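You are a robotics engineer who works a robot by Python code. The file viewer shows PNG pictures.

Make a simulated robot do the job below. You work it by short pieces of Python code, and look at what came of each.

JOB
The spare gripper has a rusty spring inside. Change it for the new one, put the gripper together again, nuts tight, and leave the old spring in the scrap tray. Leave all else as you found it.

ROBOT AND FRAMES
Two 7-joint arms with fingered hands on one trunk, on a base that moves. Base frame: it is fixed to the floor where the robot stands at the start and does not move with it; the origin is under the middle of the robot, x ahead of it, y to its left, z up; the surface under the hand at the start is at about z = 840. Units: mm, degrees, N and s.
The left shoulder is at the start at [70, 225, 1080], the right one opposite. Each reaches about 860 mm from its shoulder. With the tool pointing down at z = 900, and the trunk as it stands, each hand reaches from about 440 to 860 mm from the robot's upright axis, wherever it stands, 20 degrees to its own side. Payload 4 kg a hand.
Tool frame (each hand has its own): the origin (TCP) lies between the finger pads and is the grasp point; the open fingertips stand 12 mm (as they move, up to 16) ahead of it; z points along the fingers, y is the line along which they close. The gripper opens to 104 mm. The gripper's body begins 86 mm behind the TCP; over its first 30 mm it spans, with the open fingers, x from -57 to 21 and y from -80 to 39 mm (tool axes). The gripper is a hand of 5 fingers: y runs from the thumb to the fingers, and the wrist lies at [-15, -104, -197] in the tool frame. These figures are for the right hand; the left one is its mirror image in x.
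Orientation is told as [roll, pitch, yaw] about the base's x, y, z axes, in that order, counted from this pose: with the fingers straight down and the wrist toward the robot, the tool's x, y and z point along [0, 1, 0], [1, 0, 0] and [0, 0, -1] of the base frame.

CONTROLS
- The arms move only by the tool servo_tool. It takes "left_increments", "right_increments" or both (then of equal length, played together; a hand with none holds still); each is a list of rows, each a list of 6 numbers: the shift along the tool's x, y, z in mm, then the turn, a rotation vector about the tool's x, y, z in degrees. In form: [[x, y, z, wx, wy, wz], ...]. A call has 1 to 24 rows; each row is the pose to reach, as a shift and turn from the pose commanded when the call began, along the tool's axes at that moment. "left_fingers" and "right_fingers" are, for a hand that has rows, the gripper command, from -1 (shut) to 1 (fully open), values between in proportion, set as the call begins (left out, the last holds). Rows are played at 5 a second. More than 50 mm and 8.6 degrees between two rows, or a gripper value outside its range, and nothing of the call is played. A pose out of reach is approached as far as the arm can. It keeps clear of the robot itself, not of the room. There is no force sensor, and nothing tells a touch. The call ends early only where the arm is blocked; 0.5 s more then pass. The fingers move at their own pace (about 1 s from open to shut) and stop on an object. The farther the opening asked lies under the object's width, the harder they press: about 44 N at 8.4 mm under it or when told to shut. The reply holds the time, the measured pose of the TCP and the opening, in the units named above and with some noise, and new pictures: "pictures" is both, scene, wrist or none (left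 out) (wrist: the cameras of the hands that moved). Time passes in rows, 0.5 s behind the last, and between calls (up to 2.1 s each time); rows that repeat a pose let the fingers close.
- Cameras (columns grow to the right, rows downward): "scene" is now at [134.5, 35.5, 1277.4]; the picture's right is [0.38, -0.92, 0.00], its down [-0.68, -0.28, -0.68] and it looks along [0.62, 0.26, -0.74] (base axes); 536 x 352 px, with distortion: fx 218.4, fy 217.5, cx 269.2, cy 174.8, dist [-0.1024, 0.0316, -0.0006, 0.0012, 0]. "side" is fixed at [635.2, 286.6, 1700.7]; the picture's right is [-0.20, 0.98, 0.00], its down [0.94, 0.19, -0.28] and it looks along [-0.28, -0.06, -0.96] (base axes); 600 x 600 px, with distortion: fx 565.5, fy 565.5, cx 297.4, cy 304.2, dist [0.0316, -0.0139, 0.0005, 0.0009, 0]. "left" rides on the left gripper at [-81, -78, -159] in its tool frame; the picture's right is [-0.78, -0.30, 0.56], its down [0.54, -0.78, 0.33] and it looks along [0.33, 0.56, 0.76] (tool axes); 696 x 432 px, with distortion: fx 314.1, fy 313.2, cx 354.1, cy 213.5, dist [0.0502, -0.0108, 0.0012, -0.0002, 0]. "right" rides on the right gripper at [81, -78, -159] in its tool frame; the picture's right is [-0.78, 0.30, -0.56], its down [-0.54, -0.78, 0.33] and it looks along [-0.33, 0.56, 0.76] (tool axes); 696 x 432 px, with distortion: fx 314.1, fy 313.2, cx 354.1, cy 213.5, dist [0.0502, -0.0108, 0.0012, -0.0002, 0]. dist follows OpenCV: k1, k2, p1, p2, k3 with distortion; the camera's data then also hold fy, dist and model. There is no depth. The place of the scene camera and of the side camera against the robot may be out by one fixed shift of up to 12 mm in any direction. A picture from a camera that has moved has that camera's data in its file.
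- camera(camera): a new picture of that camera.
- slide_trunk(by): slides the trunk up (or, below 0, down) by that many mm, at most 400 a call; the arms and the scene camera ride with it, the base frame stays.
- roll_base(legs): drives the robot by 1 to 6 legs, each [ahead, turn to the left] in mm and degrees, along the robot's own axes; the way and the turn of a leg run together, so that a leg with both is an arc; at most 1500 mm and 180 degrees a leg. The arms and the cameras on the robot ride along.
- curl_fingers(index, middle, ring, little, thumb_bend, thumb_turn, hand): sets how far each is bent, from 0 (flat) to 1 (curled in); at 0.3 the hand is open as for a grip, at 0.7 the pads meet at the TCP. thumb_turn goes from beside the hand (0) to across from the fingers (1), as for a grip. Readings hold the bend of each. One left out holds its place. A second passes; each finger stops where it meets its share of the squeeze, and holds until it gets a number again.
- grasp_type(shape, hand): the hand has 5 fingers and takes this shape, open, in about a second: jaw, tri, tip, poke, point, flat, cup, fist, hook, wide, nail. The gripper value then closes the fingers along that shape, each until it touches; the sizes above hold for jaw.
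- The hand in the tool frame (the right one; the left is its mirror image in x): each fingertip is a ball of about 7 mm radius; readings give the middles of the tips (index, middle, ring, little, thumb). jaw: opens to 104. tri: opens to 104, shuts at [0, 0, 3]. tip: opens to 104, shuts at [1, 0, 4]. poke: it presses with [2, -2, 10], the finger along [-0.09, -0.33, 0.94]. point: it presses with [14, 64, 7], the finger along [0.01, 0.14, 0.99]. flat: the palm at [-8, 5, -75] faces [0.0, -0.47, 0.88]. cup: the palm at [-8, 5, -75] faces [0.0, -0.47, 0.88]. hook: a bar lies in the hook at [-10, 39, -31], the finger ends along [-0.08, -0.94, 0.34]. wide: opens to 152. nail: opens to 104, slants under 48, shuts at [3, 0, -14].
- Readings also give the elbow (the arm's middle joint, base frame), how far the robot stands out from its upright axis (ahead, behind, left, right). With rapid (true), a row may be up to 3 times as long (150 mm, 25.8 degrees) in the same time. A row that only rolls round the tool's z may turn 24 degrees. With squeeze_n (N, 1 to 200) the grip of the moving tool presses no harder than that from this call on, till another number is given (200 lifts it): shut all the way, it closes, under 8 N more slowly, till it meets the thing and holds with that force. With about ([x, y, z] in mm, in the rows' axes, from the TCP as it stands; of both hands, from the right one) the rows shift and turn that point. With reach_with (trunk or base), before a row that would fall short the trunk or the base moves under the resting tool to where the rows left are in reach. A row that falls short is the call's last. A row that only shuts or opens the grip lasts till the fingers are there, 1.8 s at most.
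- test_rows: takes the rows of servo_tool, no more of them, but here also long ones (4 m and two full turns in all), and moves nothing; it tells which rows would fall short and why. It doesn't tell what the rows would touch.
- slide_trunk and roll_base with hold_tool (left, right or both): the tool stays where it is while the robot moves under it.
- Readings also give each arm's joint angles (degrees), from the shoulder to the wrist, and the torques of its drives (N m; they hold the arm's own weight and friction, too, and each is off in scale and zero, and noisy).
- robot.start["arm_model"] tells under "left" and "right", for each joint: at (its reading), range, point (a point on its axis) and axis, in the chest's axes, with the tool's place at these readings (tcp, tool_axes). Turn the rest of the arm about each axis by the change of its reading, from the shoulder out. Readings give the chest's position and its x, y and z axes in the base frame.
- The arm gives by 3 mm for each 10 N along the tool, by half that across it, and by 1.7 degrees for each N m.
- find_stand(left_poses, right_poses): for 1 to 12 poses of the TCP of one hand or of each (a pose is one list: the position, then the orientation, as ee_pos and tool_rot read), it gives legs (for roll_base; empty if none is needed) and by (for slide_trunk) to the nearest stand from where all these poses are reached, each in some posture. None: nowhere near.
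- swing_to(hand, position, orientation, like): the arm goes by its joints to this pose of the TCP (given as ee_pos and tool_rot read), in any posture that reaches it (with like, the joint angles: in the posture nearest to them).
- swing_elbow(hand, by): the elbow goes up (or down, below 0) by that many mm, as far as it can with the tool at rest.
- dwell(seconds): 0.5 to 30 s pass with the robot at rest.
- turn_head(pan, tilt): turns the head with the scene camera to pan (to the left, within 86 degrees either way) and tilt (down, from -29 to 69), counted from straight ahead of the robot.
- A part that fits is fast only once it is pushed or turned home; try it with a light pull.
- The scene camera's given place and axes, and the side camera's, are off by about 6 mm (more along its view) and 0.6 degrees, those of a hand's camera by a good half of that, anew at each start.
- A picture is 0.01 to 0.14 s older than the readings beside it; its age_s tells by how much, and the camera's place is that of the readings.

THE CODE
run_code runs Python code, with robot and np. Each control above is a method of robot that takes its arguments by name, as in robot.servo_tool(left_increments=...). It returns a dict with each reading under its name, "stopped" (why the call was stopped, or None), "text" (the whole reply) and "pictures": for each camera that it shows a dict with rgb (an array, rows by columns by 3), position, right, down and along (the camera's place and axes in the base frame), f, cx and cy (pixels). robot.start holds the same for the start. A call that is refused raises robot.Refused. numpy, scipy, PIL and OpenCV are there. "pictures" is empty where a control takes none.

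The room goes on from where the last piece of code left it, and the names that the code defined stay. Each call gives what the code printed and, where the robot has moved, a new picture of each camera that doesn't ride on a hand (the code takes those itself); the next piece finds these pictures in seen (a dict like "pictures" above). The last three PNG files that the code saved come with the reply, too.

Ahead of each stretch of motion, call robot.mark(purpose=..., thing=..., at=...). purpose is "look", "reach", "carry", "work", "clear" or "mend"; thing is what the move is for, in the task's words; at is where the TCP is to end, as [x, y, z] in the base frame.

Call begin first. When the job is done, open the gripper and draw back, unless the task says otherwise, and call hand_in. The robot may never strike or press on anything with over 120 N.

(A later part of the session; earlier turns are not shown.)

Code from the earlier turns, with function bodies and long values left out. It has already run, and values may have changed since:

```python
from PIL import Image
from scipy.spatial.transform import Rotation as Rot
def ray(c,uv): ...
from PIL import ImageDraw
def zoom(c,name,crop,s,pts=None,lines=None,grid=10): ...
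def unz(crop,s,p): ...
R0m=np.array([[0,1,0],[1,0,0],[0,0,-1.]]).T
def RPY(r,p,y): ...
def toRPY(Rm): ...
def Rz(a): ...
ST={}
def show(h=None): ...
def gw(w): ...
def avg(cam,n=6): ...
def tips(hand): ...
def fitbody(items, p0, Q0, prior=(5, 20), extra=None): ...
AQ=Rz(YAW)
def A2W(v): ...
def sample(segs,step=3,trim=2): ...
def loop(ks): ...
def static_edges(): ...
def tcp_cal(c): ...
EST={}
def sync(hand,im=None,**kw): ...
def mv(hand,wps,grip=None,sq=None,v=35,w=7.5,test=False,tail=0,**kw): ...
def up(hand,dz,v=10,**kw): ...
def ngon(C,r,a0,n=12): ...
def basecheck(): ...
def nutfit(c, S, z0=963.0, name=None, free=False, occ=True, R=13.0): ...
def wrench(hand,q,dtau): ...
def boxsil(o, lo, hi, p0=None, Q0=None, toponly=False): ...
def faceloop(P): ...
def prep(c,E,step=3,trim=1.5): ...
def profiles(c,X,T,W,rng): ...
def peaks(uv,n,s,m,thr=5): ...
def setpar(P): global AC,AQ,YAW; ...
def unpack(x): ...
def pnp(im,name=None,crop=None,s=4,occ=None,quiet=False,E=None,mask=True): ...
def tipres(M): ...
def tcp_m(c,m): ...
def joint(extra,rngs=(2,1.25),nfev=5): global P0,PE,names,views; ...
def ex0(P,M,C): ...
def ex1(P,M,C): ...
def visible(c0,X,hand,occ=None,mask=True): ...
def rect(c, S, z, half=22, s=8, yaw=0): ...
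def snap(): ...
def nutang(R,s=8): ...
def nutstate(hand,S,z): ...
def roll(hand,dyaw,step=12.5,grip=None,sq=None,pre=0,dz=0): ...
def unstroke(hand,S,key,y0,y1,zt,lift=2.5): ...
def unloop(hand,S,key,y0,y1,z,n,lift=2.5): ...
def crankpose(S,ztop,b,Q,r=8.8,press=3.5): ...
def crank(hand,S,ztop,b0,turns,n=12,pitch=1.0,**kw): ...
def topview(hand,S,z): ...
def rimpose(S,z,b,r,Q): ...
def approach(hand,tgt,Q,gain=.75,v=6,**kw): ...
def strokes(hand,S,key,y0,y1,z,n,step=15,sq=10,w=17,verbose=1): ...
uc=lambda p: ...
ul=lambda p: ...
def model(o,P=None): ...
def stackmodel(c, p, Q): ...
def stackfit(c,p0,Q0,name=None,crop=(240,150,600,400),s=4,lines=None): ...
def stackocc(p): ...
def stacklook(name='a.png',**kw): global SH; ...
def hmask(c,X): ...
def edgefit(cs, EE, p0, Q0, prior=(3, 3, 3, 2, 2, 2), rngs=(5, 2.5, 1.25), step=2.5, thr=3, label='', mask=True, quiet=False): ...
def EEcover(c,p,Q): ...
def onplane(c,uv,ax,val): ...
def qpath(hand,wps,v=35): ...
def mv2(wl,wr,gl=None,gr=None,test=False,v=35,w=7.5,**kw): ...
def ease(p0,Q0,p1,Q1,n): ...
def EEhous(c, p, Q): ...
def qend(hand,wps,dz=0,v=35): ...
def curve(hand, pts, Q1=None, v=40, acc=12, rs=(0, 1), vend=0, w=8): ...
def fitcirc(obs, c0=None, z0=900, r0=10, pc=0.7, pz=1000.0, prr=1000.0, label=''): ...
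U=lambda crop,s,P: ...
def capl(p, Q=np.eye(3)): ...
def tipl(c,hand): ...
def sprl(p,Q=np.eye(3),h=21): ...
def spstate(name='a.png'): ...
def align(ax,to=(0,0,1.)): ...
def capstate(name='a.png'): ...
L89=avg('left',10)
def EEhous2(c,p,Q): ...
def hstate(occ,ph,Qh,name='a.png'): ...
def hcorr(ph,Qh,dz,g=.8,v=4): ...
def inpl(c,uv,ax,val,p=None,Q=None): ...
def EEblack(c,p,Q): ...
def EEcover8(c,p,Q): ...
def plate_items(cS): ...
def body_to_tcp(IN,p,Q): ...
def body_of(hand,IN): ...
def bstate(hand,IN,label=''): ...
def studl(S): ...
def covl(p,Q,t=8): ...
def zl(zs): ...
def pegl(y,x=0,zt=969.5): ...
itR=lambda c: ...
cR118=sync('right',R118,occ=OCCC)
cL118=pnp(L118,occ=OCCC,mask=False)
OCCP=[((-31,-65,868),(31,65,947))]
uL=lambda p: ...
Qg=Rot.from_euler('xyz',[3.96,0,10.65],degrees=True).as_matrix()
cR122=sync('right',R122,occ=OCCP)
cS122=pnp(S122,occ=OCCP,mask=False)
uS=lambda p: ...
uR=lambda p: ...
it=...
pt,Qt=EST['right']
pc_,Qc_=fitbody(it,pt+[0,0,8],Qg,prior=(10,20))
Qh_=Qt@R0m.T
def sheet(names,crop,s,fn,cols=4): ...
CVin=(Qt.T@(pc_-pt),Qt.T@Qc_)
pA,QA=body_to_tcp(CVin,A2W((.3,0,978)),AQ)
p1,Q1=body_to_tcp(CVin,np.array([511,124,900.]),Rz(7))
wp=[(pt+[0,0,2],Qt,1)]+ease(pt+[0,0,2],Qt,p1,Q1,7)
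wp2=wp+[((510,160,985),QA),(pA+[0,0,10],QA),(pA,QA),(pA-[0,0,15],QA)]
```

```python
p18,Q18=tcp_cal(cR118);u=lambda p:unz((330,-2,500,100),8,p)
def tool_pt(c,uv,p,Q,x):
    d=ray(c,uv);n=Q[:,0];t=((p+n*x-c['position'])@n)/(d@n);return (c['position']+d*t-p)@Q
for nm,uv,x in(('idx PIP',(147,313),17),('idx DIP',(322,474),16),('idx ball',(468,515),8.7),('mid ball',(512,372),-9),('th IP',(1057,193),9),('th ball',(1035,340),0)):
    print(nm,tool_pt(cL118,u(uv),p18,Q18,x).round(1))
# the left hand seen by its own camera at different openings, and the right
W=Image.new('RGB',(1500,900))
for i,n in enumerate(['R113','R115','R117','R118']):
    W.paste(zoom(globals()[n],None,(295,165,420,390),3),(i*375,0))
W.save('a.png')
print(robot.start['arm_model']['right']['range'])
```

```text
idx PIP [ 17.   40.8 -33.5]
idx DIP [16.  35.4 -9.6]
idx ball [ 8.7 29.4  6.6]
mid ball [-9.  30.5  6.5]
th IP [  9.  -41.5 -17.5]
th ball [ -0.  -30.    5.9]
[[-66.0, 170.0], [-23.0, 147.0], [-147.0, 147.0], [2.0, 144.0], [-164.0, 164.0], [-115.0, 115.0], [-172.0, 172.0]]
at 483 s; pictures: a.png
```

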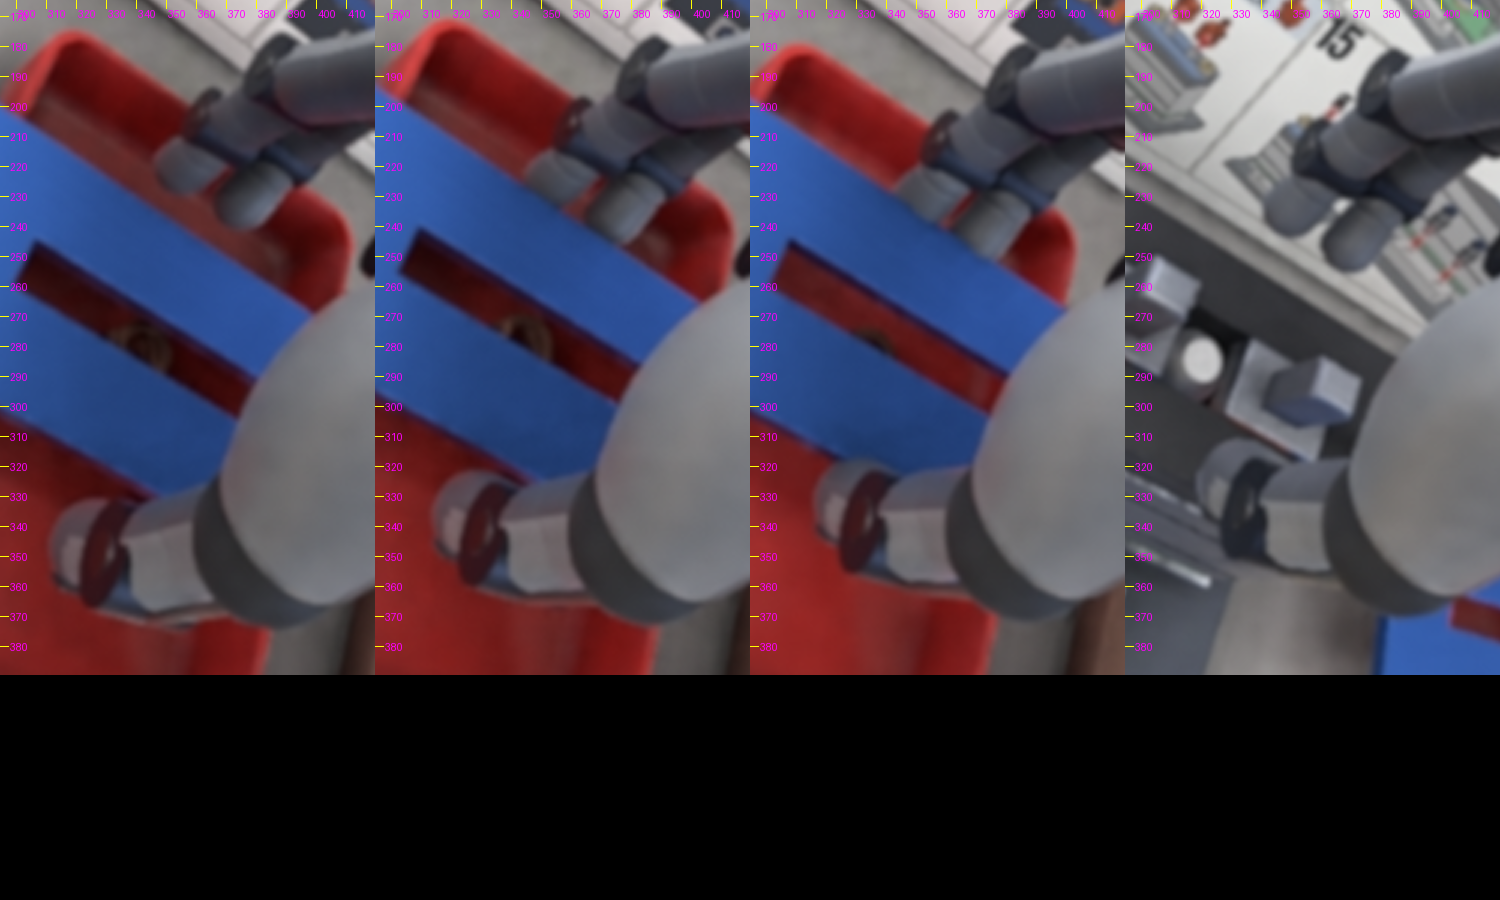

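```python
show('right');print(EST['right'][0])
pt,Qt=EST['right']
Qh1=RPY(-5,5,-1.5);Qc1=Qh1@CVin[1];print(Rot.from_matrix(Qc1).as_euler('xyz',degrees=True))
low=min((Qc1@np.array([a,b,-6.]))[2] for a in(-28,28) for b in(-50,50))
c1=np.array([500.,108.7,871.4-low]);pL=c1-Qh1@CVin[0];print('first touch',c1,pL)
robot.mark(purpose='mend',thing='blue cover: lay it flat on the tray rim to grip it level',at=[500,108,871])
wp=curve('right',[pt+[-1,-1,9],pL+[4,7,13],pL+[0,0,7],pL+[0,0,-4]],Qh1,v=7,acc=3,rs=(0,.7),w=3)
print(np.array([w[0] for w in wp]).round())
for p_,Q_,_ in wp:
    c_=p_+Q_@CVin[0];Qc=Q_@CVin[1];print(np.round(c_+Qc@[-28,-62,-6]),end=' ')
mv('right',wp,test=True)
```

```text
right pos [513.9, 128.5, 884.3] rot [4.1, -0.3, 11.1] w 43.7 tri q [103.5, 38.7, -117.8, 121.6, -130.0, 75.2, -66.4]
t 482.5 stopped None
[513.57 128.28 886.55]
[ 4.75 -6.57  3.74]
first touch [500.   108.7  884.66] [498.81 106.73 875.99]
[[514. 128. 889.]
 [513. 128. 894.]
 [510. 124. 894.]
 [507. 119. 892.]
 [504. 115. 890.]
 [501. 110. 887.]
 [499. 107. 883.]
 [499. 107. 877.]
 [499. 107. 874.]
 [499. 107. 872.]]
[505.  66. 873.] [502.  66. 880.] [497.  62. 882.] [491.  57. 882.] [485.  53. 881.] [480.  49. 881.] [478.  46. 877.] [478.  46. 872.] [478.  46. 868.] [478.  46. 866.] 10 every row is in reach
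right fingertips at the last pose, as now bent (base frame): [[527.0, 116.0, 863.0], [526.0, 98.0, 866.0], [497.0, 88.0, 930.0], [497.0, 78.0, 938.0], [468.0, 108.0, 870.0]]
at 483 s; pictures: scene, side
```

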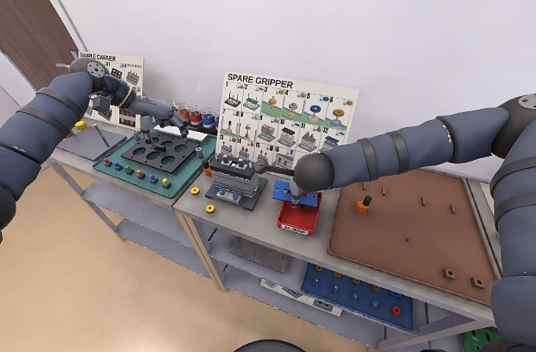

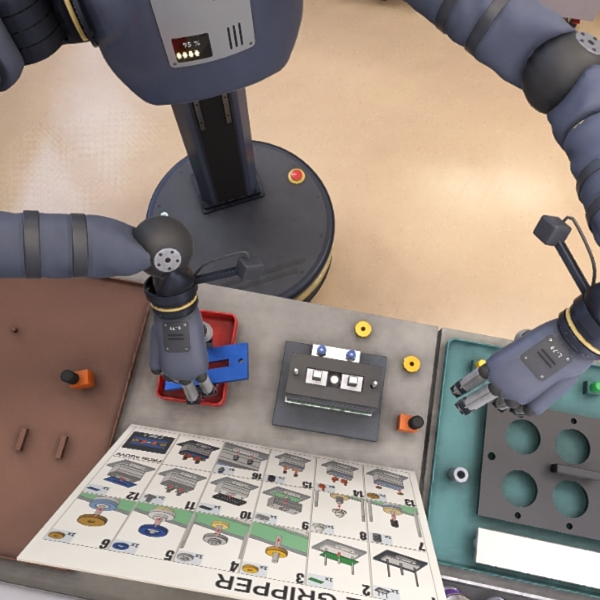

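```python
mv('right',wp)
p,Q=EST['right']
mv('right',ease(p,Q,np.array([500.,108.7,870.5]),RPY(0,0,3.5),5),grip=gw(56));tips('right')
R123=avg('right',8);cR123=sync('right',R123,occ=OCCP);S123=avg('side',8);cS123=pnp(S123,occ=OCCP,mask=False);L123=avg('left',8);cL123=pnp(L123,occ=OCCP,mask=False)
zoom(cR123,'a.png',(220,160,430,380),6);zoom(cS123,'b.png',(140,310,255,410),10);zoom(cL123,'c.png',(460,-2,580,50),11)
```

```text
right est [498.81 106.73 871.99] [-5.   5.  -1.5] meas-est [-0.27  1.94  0.32] [-0.07  0.24 -0.02] w 43.8 t 484.7
right est [500.  108.7 870.5] [ 0.  -0.   3.5] meas-est [ 0.06  0.18 -0.85] [ 0.03  0.4  -0.27] w 56.1 t 486.0
tips [[7.9, 35.9, 3.7], [-9.2, 35.2, 4.2], [-24.9, -7.3, -55.6], [-36.2, -7.9, -62.4], [0.0, -36.1, 2.4]] w 56.1 tq [13.94, -2.05, 4.98, -1.64, -0.89, 0.56, 0.47]
pnp right n 40 / 40 med|res| 0.1 d [-0.07 -0.58 -0.18 -0.01  0.   -0.01]
  sync right [499.82 108.24 870.23] [0.03 0.4  3.22] asm [ -13.88 -202.87  870.23]
pnp side n 146 / 169 med|res| 0.13 d [-0.07 -0.02 -0.38 -0.    0.   -0.  ]
pnp left n 141 / 148 med|res| 0.12 d [-0.68 -1.24 -0.1  -0.02  0.02 -0.01]
at 486 s; pictures: scene, side, a.png, b.png, c.png
```

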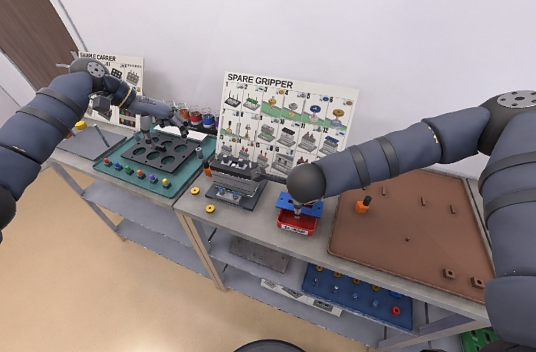

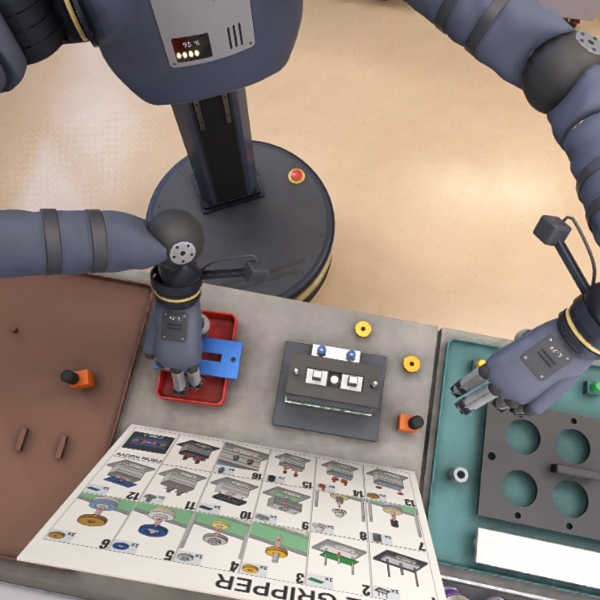

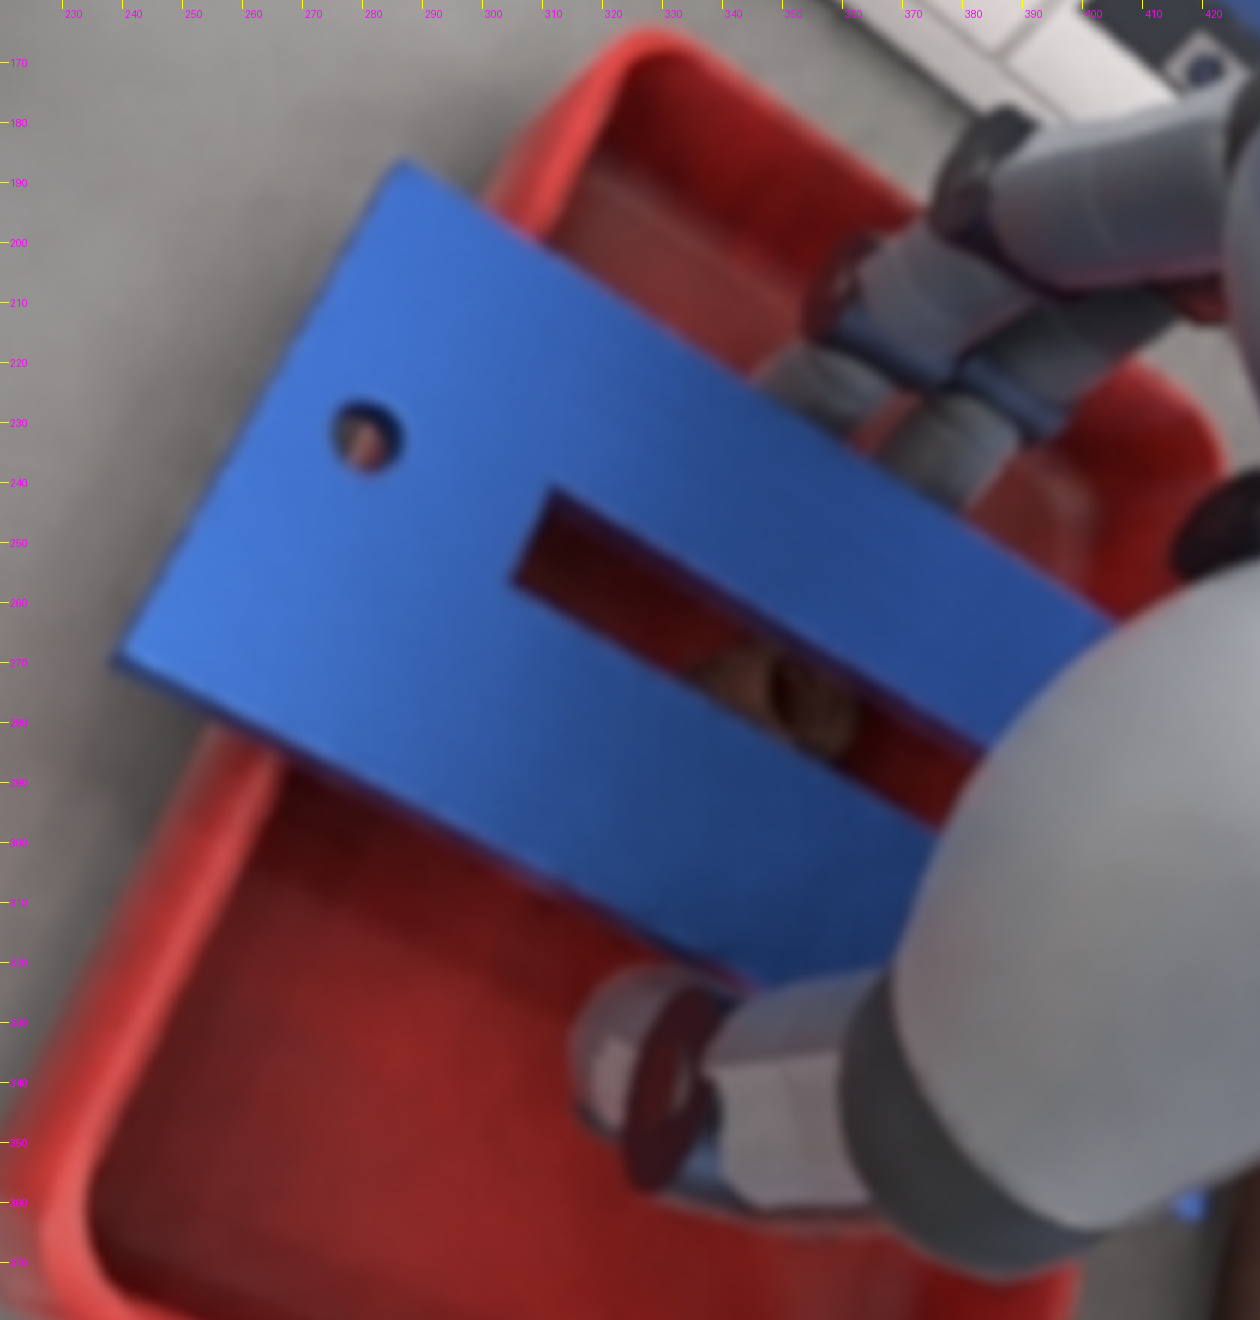

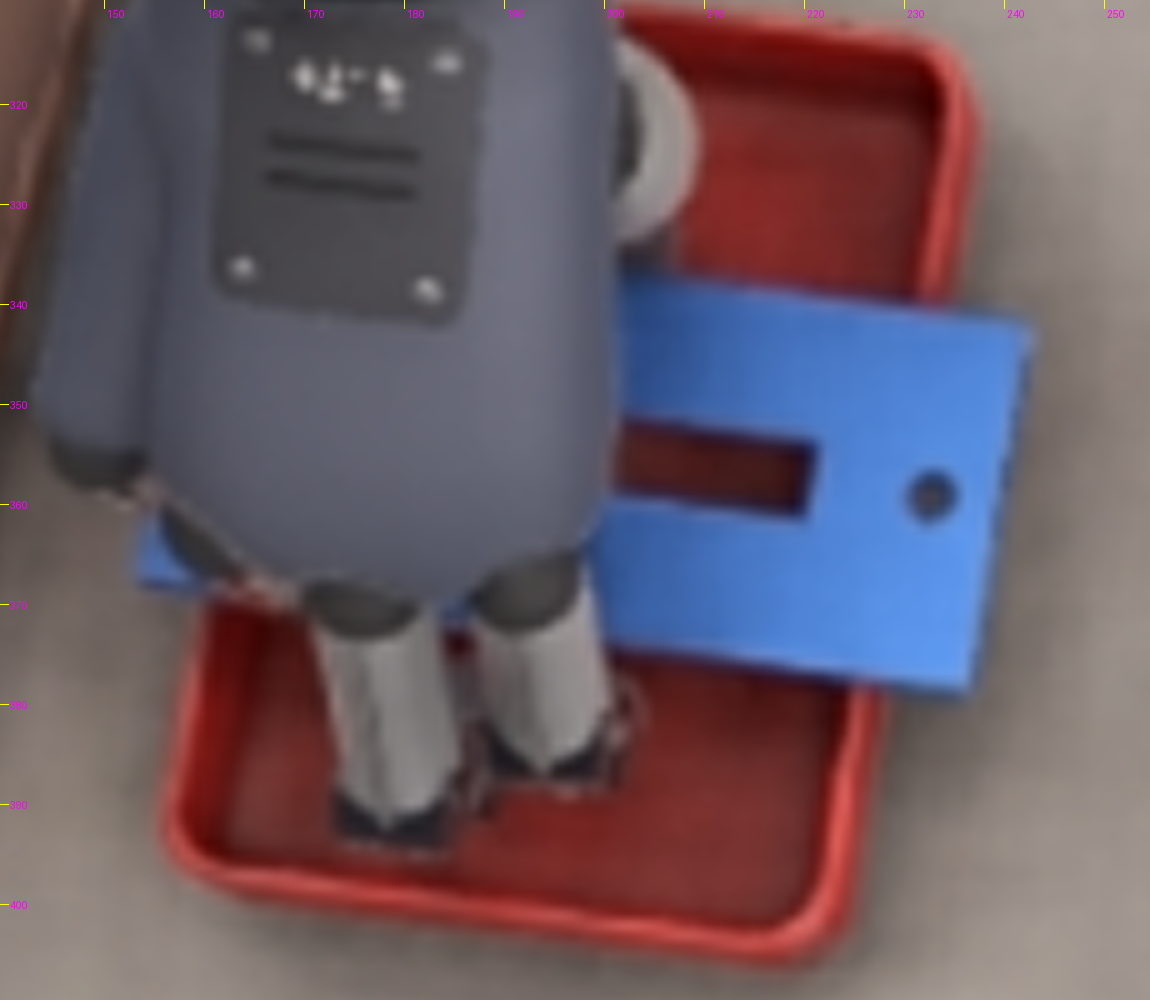

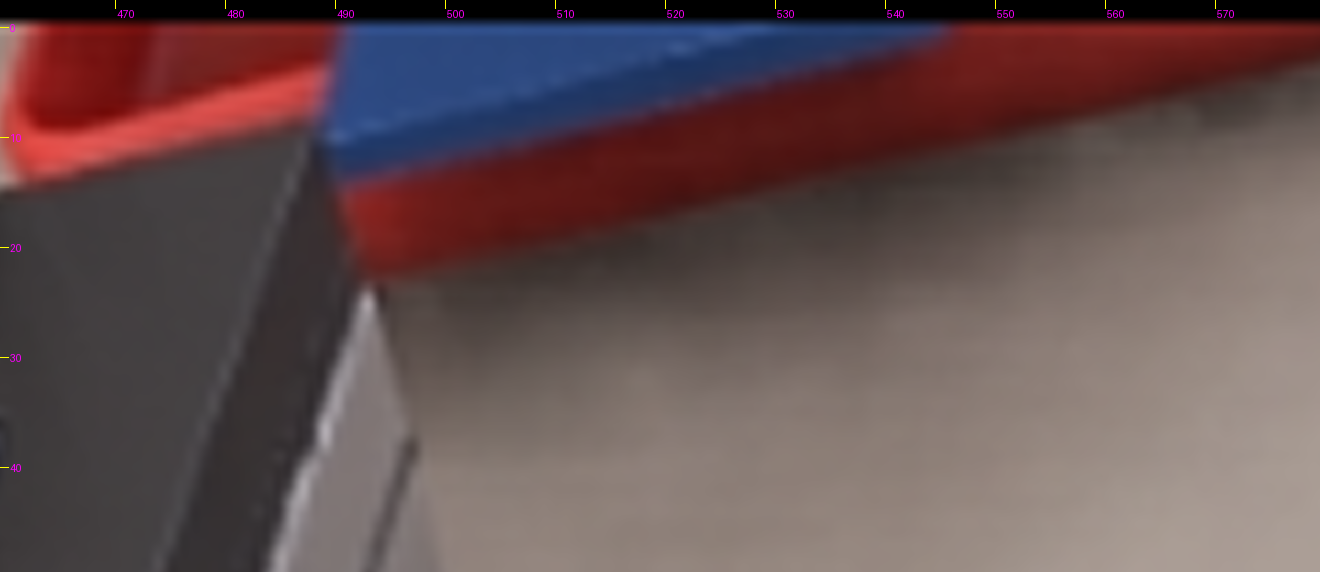

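```python
uS=lambda p:unz((140,310,255,410),10,p);uR=lambda p:unz((220,160,430,380),6,p);uL=lambda p:unz((460,-2,580,50),11,p)
it=[(cS123,'p',m,uS(u),.35) for m,u in(((-28,62,0),(1034,317)),((28,62,0),(972,693)),((28,-62,0),(133,582)),((0,52,0),(932,496)))]
it+=[(cR123,'p',m,uR(u),.6) for m,u in(((28,62,0),(402,152)),((-28,62,0),(115,652)),((0,52,0),(367,437)),((-28,-62,0),(1206,1226)))]+[(cR123,'l',[(28,62,0),(28,-62,0)],uR((1120,622)),.4)]
it+=[(cL123,'l',[(-28,62,0),(28,62,0)],uL(u),.4) for u in((345,137),(745,36))]+[(cL123,'l',[(-28,62,-6),(28,62,-6)],uL(u),.4) for u in((345,186),(940,42))]
pcv,Qcv=fitbody(it,np.array([497,111,877.]),Rz(4),prior=(10,2));print(pcv,Rot.from_matrix(Qcv).as_euler('xyz',degrees=True))
pt,Qt=EST['right'];print((pt-pcv)@Qcv,[np.round((pt+Qt@np.array(t)-pcv)@Qcv,1) for t in np.array(ST['right_fingertips'])[[0,1,4]]])
```

```text
res [-2.   0.7 -2.1 -0.6 -2.1 -1.4 -0.8 -0.5 -1.6  0.  -1.4 -0.5 -1.  -0.9 -0.8 -1.3  0.  -0.  -0.7  0.4 -0.8] sd [0.16 0.16 0.28 0.23 0.44 0.14]
[497.11 110.12 877.38] [-0.67  0.03  3.5 ]
[ 2.6  -1.96 -7.17] [array([ 38.5,   5.8, -11. ]), array([ 37.7, -11.3, -11.7]), array([-33.5,  -1.8,  -9.3])]
at 486 s; pictures: none, as the robot has not moved
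```

```python
tg=pt+Qcv@[-1.8,1.8,0]
mv('right',[(tg,RPY(0,0,3.4),3)],grip=gw(47),sq=5,tail=4);tips('right')
R124=avg('right',6);cR124=sync('right',R124,occ=OCCP)
robot.mark(purpose='carry',thing='blue cover',at=[507,311.5,952])
pt,Qt=EST['right']
mv('right',[(pt+[0,0,4],Qt,2),(pt+[0,0,14],Qt,3.5)]);tips('right')
R125=avg('right',8);cR125=sync('right',R125,occ=OCCP);S125=avg('side',8);cS125=pnp(S125,occ=OCCP,mask=False)
zoom(cR124,'a.png',(220,160,430,380),4);zoom(cR125,'b.png',(220,160,430,380),6);zoom(cS125,'c.png',(140,310,255,410),10)
```

```text
right est [497.91 109.93 870.21] [-0.   0.   3.4] meas-est [-0.07  0.74 -0.75] [ 0.09 -0.11  0.41] w 43.4 t 487.5
tips [[8.1, 30.4, 3.6], [-8.8, 26.4, 2.7], [-25.2, -7.0, -62.1], [-36.9, -6.5, -67.8], [0.4, -29.2, 2.9]] w 43.4 tq [14.12, -2.11, 4.8, -1.4, -0.91, 0.44, 0.45]
pnp right n 42 / 43 med|res| 0.11 d [ 1.1   0.15  0.19  0.   -0.   -0.02]
  sync right [498.76 110.08 869.8 ] [ 0.1  -0.12  3.79] asm [ -14.88 -201.    869.8 ]
right est [498.76 110.08 883.8 ] [ 0.1  -0.12  3.79] meas-est [-1.55  1.63 -0.43] [ 0.04 -0.   -0.03] w 43.4 t 488.8
tips [[8.1, 30.4, 3.6], [-9.1, 27.4, 3.0], [-25.2, -6.2, -56.8], [-36.3, -8.4, -64.1], [1.4, -30.1, 3.1]] w 43.4 tq [13.64, -1.62, 5.31, -1.41, -0.88, 0.54, 0.41]
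pnp right n 49 / 49 med|res| 0.17 d [ 1.15 -0.92  0.34 -0.01 -0.01 -0.03]
  sync right [497.96 110.43 884.5 ] [ 0.13 -0.12  3.74] asm [ -15.67 -200.62  884.5 ]
pnp side n 146 / 169 med|res| 0.13 d [-0.07 -0.02 -0.36 -0.    0.   -0.  ]
at 489 s; pictures: scene, side, a.png, b.png, c.png
```

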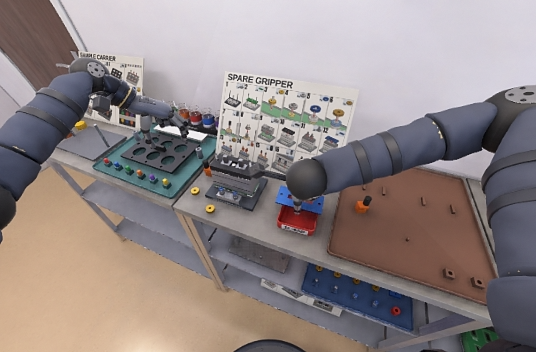

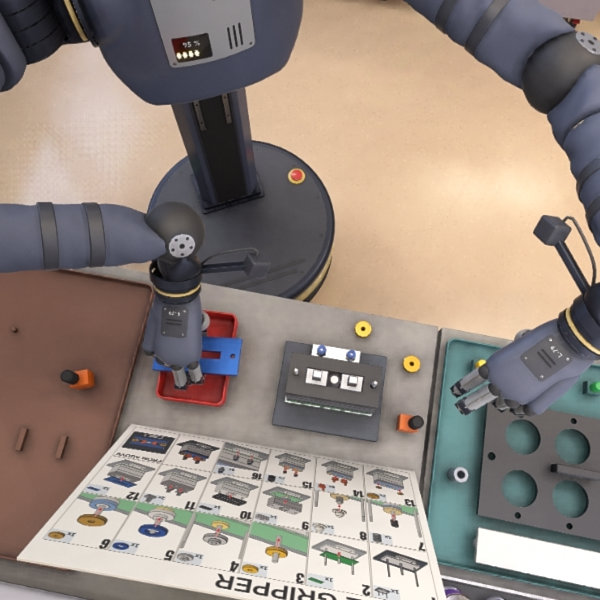

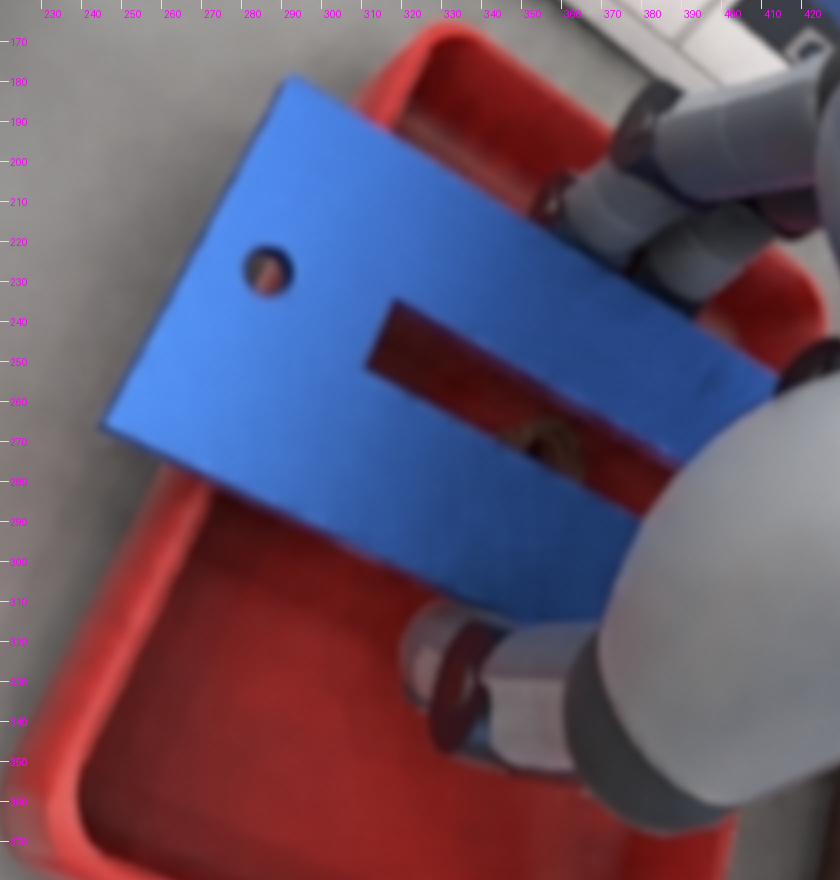

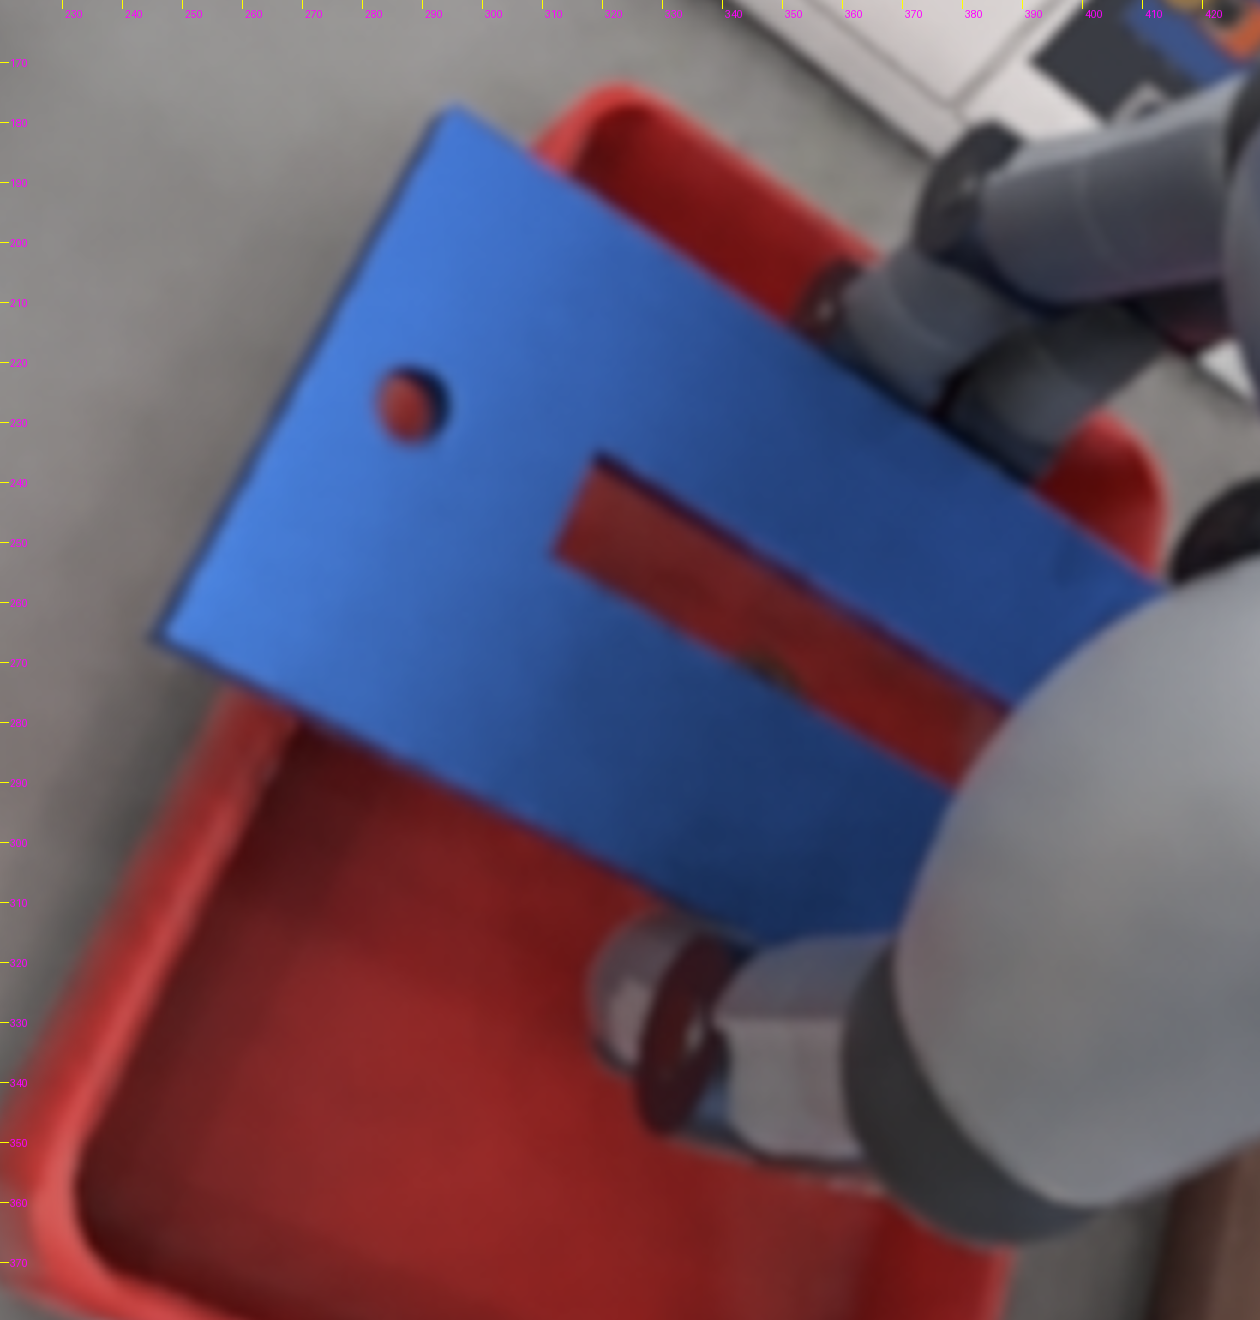

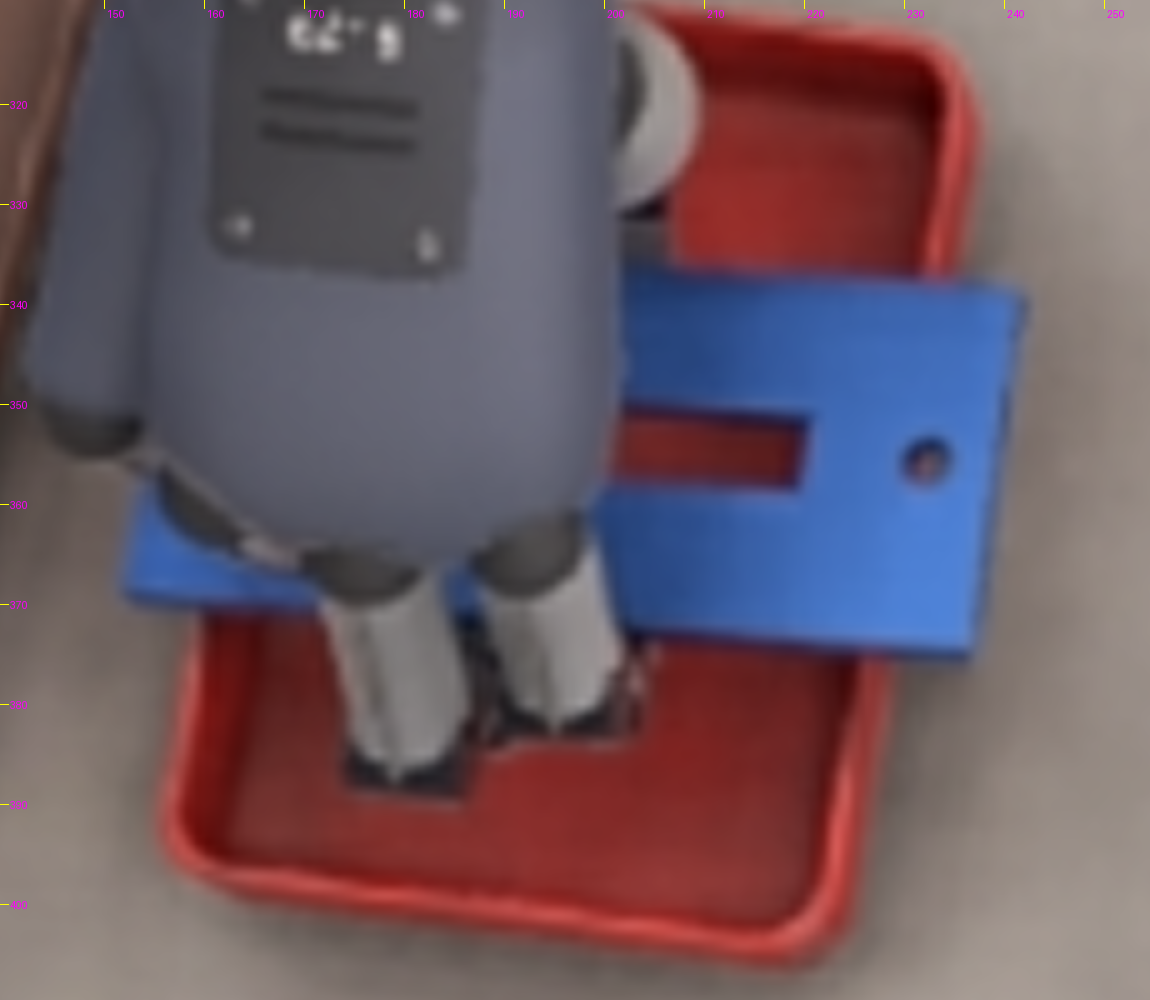

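```python
uS=lambda p:unz((140,310,255,410),10,p);uR=lambda p:unz((220,160,430,380),6,p)
it=[(cS125,'p',m,uS(u),.35) for m,u in(((-28,62,0),(1027,286)),((28,62,0),(975,648)),((28,-62,0),(121,590)),((0,52,0),(927,460)),((-5.5,33.5,0),(812,413)))]
it+=[(cR125,'p',m,uR(u),.5) for m,u in(((28,62,0),(455,99)),((-28,62,0),(162,636)),((0,52,0),(413,405)),((5.5,33.5,0),(597,449)),((-5.5,33.5,0),(550,556)))]+[(cR125,'l',[(28,62,0),(28,-62,0)],uR((1170,593)),.4),(cR125,'l',[(-28,62,0),(-28,-62,0)],uR((670,897)),.5)]
pt,Qt=EST['right']
pc_,Qc_=fitbody(it,pt+[0,0,10],Rz(5),prior=(10,20));print(pc_,Rot.from_matrix(Qc_).as_euler('xyz',degrees=True))
Qh_=Qt@R0m.T
print('in hand (x ahead,y left,z up)',(pc_-pt)@Qh_,Rot.from_matrix(Qh_.T@Qc_).as_euler('xyz',degrees=True))
for v in((28,9,-6),(28,-9,-6),(-28,0,-6)): print(v,np.round((pc_+Qc_@v-pt)@Qh_,1))
print('tips in cover frame',[np.round((pt+Qt@np.array(t)-pc_)@Qc_,1) for t in np.array(ST['right_fingertips'])[[0,1,4]]])
CVin=(Qt.T@(pc_-pt),Qt.T@Qc_)
```

```text
res [-2.5 -1.5 -2.6  0.2 -1.8  0.8 -0.9 -0.6 -2.5  0.3 -1.8 -1.5 -2.2 -0.1 -0.8 -1.1  0.3  0.4  0.6 -1.  -0.7 -0.6] sd [0.2  0.13 0.43 0.44 0.76 0.16]
[498.74 111.89 894.59] [ 4.77 -7.85  5.92]
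in hand (x ahead,y left,z up) [ 0.9   1.43 10.09] [ 4.64 -7.72  2.2 ]
(28, 9, -6) [29.  12.   8.6]
(28, -9, -6) [29.9 -5.9  7.2]
(-28, 0, -6) [-26.    0.9   0.4]
tips in cover frame [array([ 27.6,   4.1, -17.9]), array([ 24.1, -12.8, -15.5]), array([-32.5,   0.4,  -9. ])]
at 489 s; pictures: none, as the robot has not moved
```

```python
QT=AQ@Rot.from_euler('xyz',[.8,-3,0],degrees=True).as_matrix()
p1,Q1=body_to_tcp(CVin,A2W((.3,0,984)),QT);print(p1,toRPY(Q1))
wp=curve('right',[(499,116,925),(502,155,972),(504.5,235,983),p1+[0,-12,5],p1+[1.5,0,0]],Q1,v=20,acc=5,rs=(0,.5))
print(np.array([w[0]+w[1]@CVin[0] for w in wp]).round())
if mv('right',wp,test=True):
    mv('right',wp);tips('right')
    OCCC=OCCP+[((-30,-64,972),(30,64,990))]
    R126=avg('right',8);cR126=sync('right',R126,occ=OCCC);pc_,Qc_=bstate('right',CVin)
    L126=avg('left',8);cL126=pnp(L126,occ=OCCC,mask=False)
    S126=avg('side',8);cS126=pnp(S126,occ=OCCC+[((-130,-90,900),(50,25,1200))],mask=False)
    zoom(cR126,'a.png',(220,160,430,380),6,lines=covl(pc_,Qc_,6)[1:2]);zoom(cL126,'b.png',(355,-2,495,140),9,lines=covl(pc_,Qc_,6)[1:2]);zoom(cS126,'c.png',(275,335,395,415),11,lines=covl(pc_,Qc_,6)[1:2])
```

```text
[505.1  309.37 974.14] [-4.03  4.55 -0.69]
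[[499. 112. 900.]
 [499. 113. 909.]
 [500. 115. 924.]
 [500. 121. 943.]
 [502. 131. 960.]
 [503. 144. 975.]
 [504. 162. 983.]
 [505. 181. 988.]
 [505. 201. 991.]
 [506. 221. 992.]
 [506. 241. 993.]
 [506. 261. 992.]
 [507. 278. 991.]
 [507. 292. 990.]
 [507. 302. 988.]
 [508. 308. 986.]
 [508. 311. 984.]]
17 every row is in reach
right fingertips at the last pose, as now bent (base frame): [[537.0, 319.0, 965.0], [533.0, 301.0, 967.0], [505.0, 290.0, 1031.0], [504.0, 280.0, 1039.0], [477.0, 312.0, 971.0]]
right est [506.6  309.37 974.14] [-4.03  4.55 -0.69] meas-est [-0.74  1.6  -2.14] [-0.23 -0.36 -0.01] w 43.4 t 492.7
tips [[8.1, 30.4, 3.6], [-9.1, 27.4, 3.0], [-25.2, -6.2, -56.8], [-36.3, -8.4, -64.1], [1.8, -29.4, 3.1]] w 43.4 tq [18.21, 0.78, 5.36, -3.32, -0.93, 0.26, 0.46]
pnp right n 75 / 77 med|res| 0.15 d [ 1.14  0.52 -0.58  0.02 -0.03 -0.  ]
  sync right [506.63 310.51 972.72] [-4.24  4.17 -0.7 ] asm [  0.08  -0.97 972.72]
 asm [  1.81   1.12 982.58] rot [ 0.57 -3.37  0.02]
pnp left n 141 / 148 med|res| 0.13 d [-0.58 -1.2  -0.12 -0.02  0.02 -0.  ]
pnp side n 27 / 27 med|res| 0.24 d [-0.05 -0.07 -0.25 -0.    0.   -0.  ]
at 493 s; pictures: scene, side, a.png, b.png, c.png
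```

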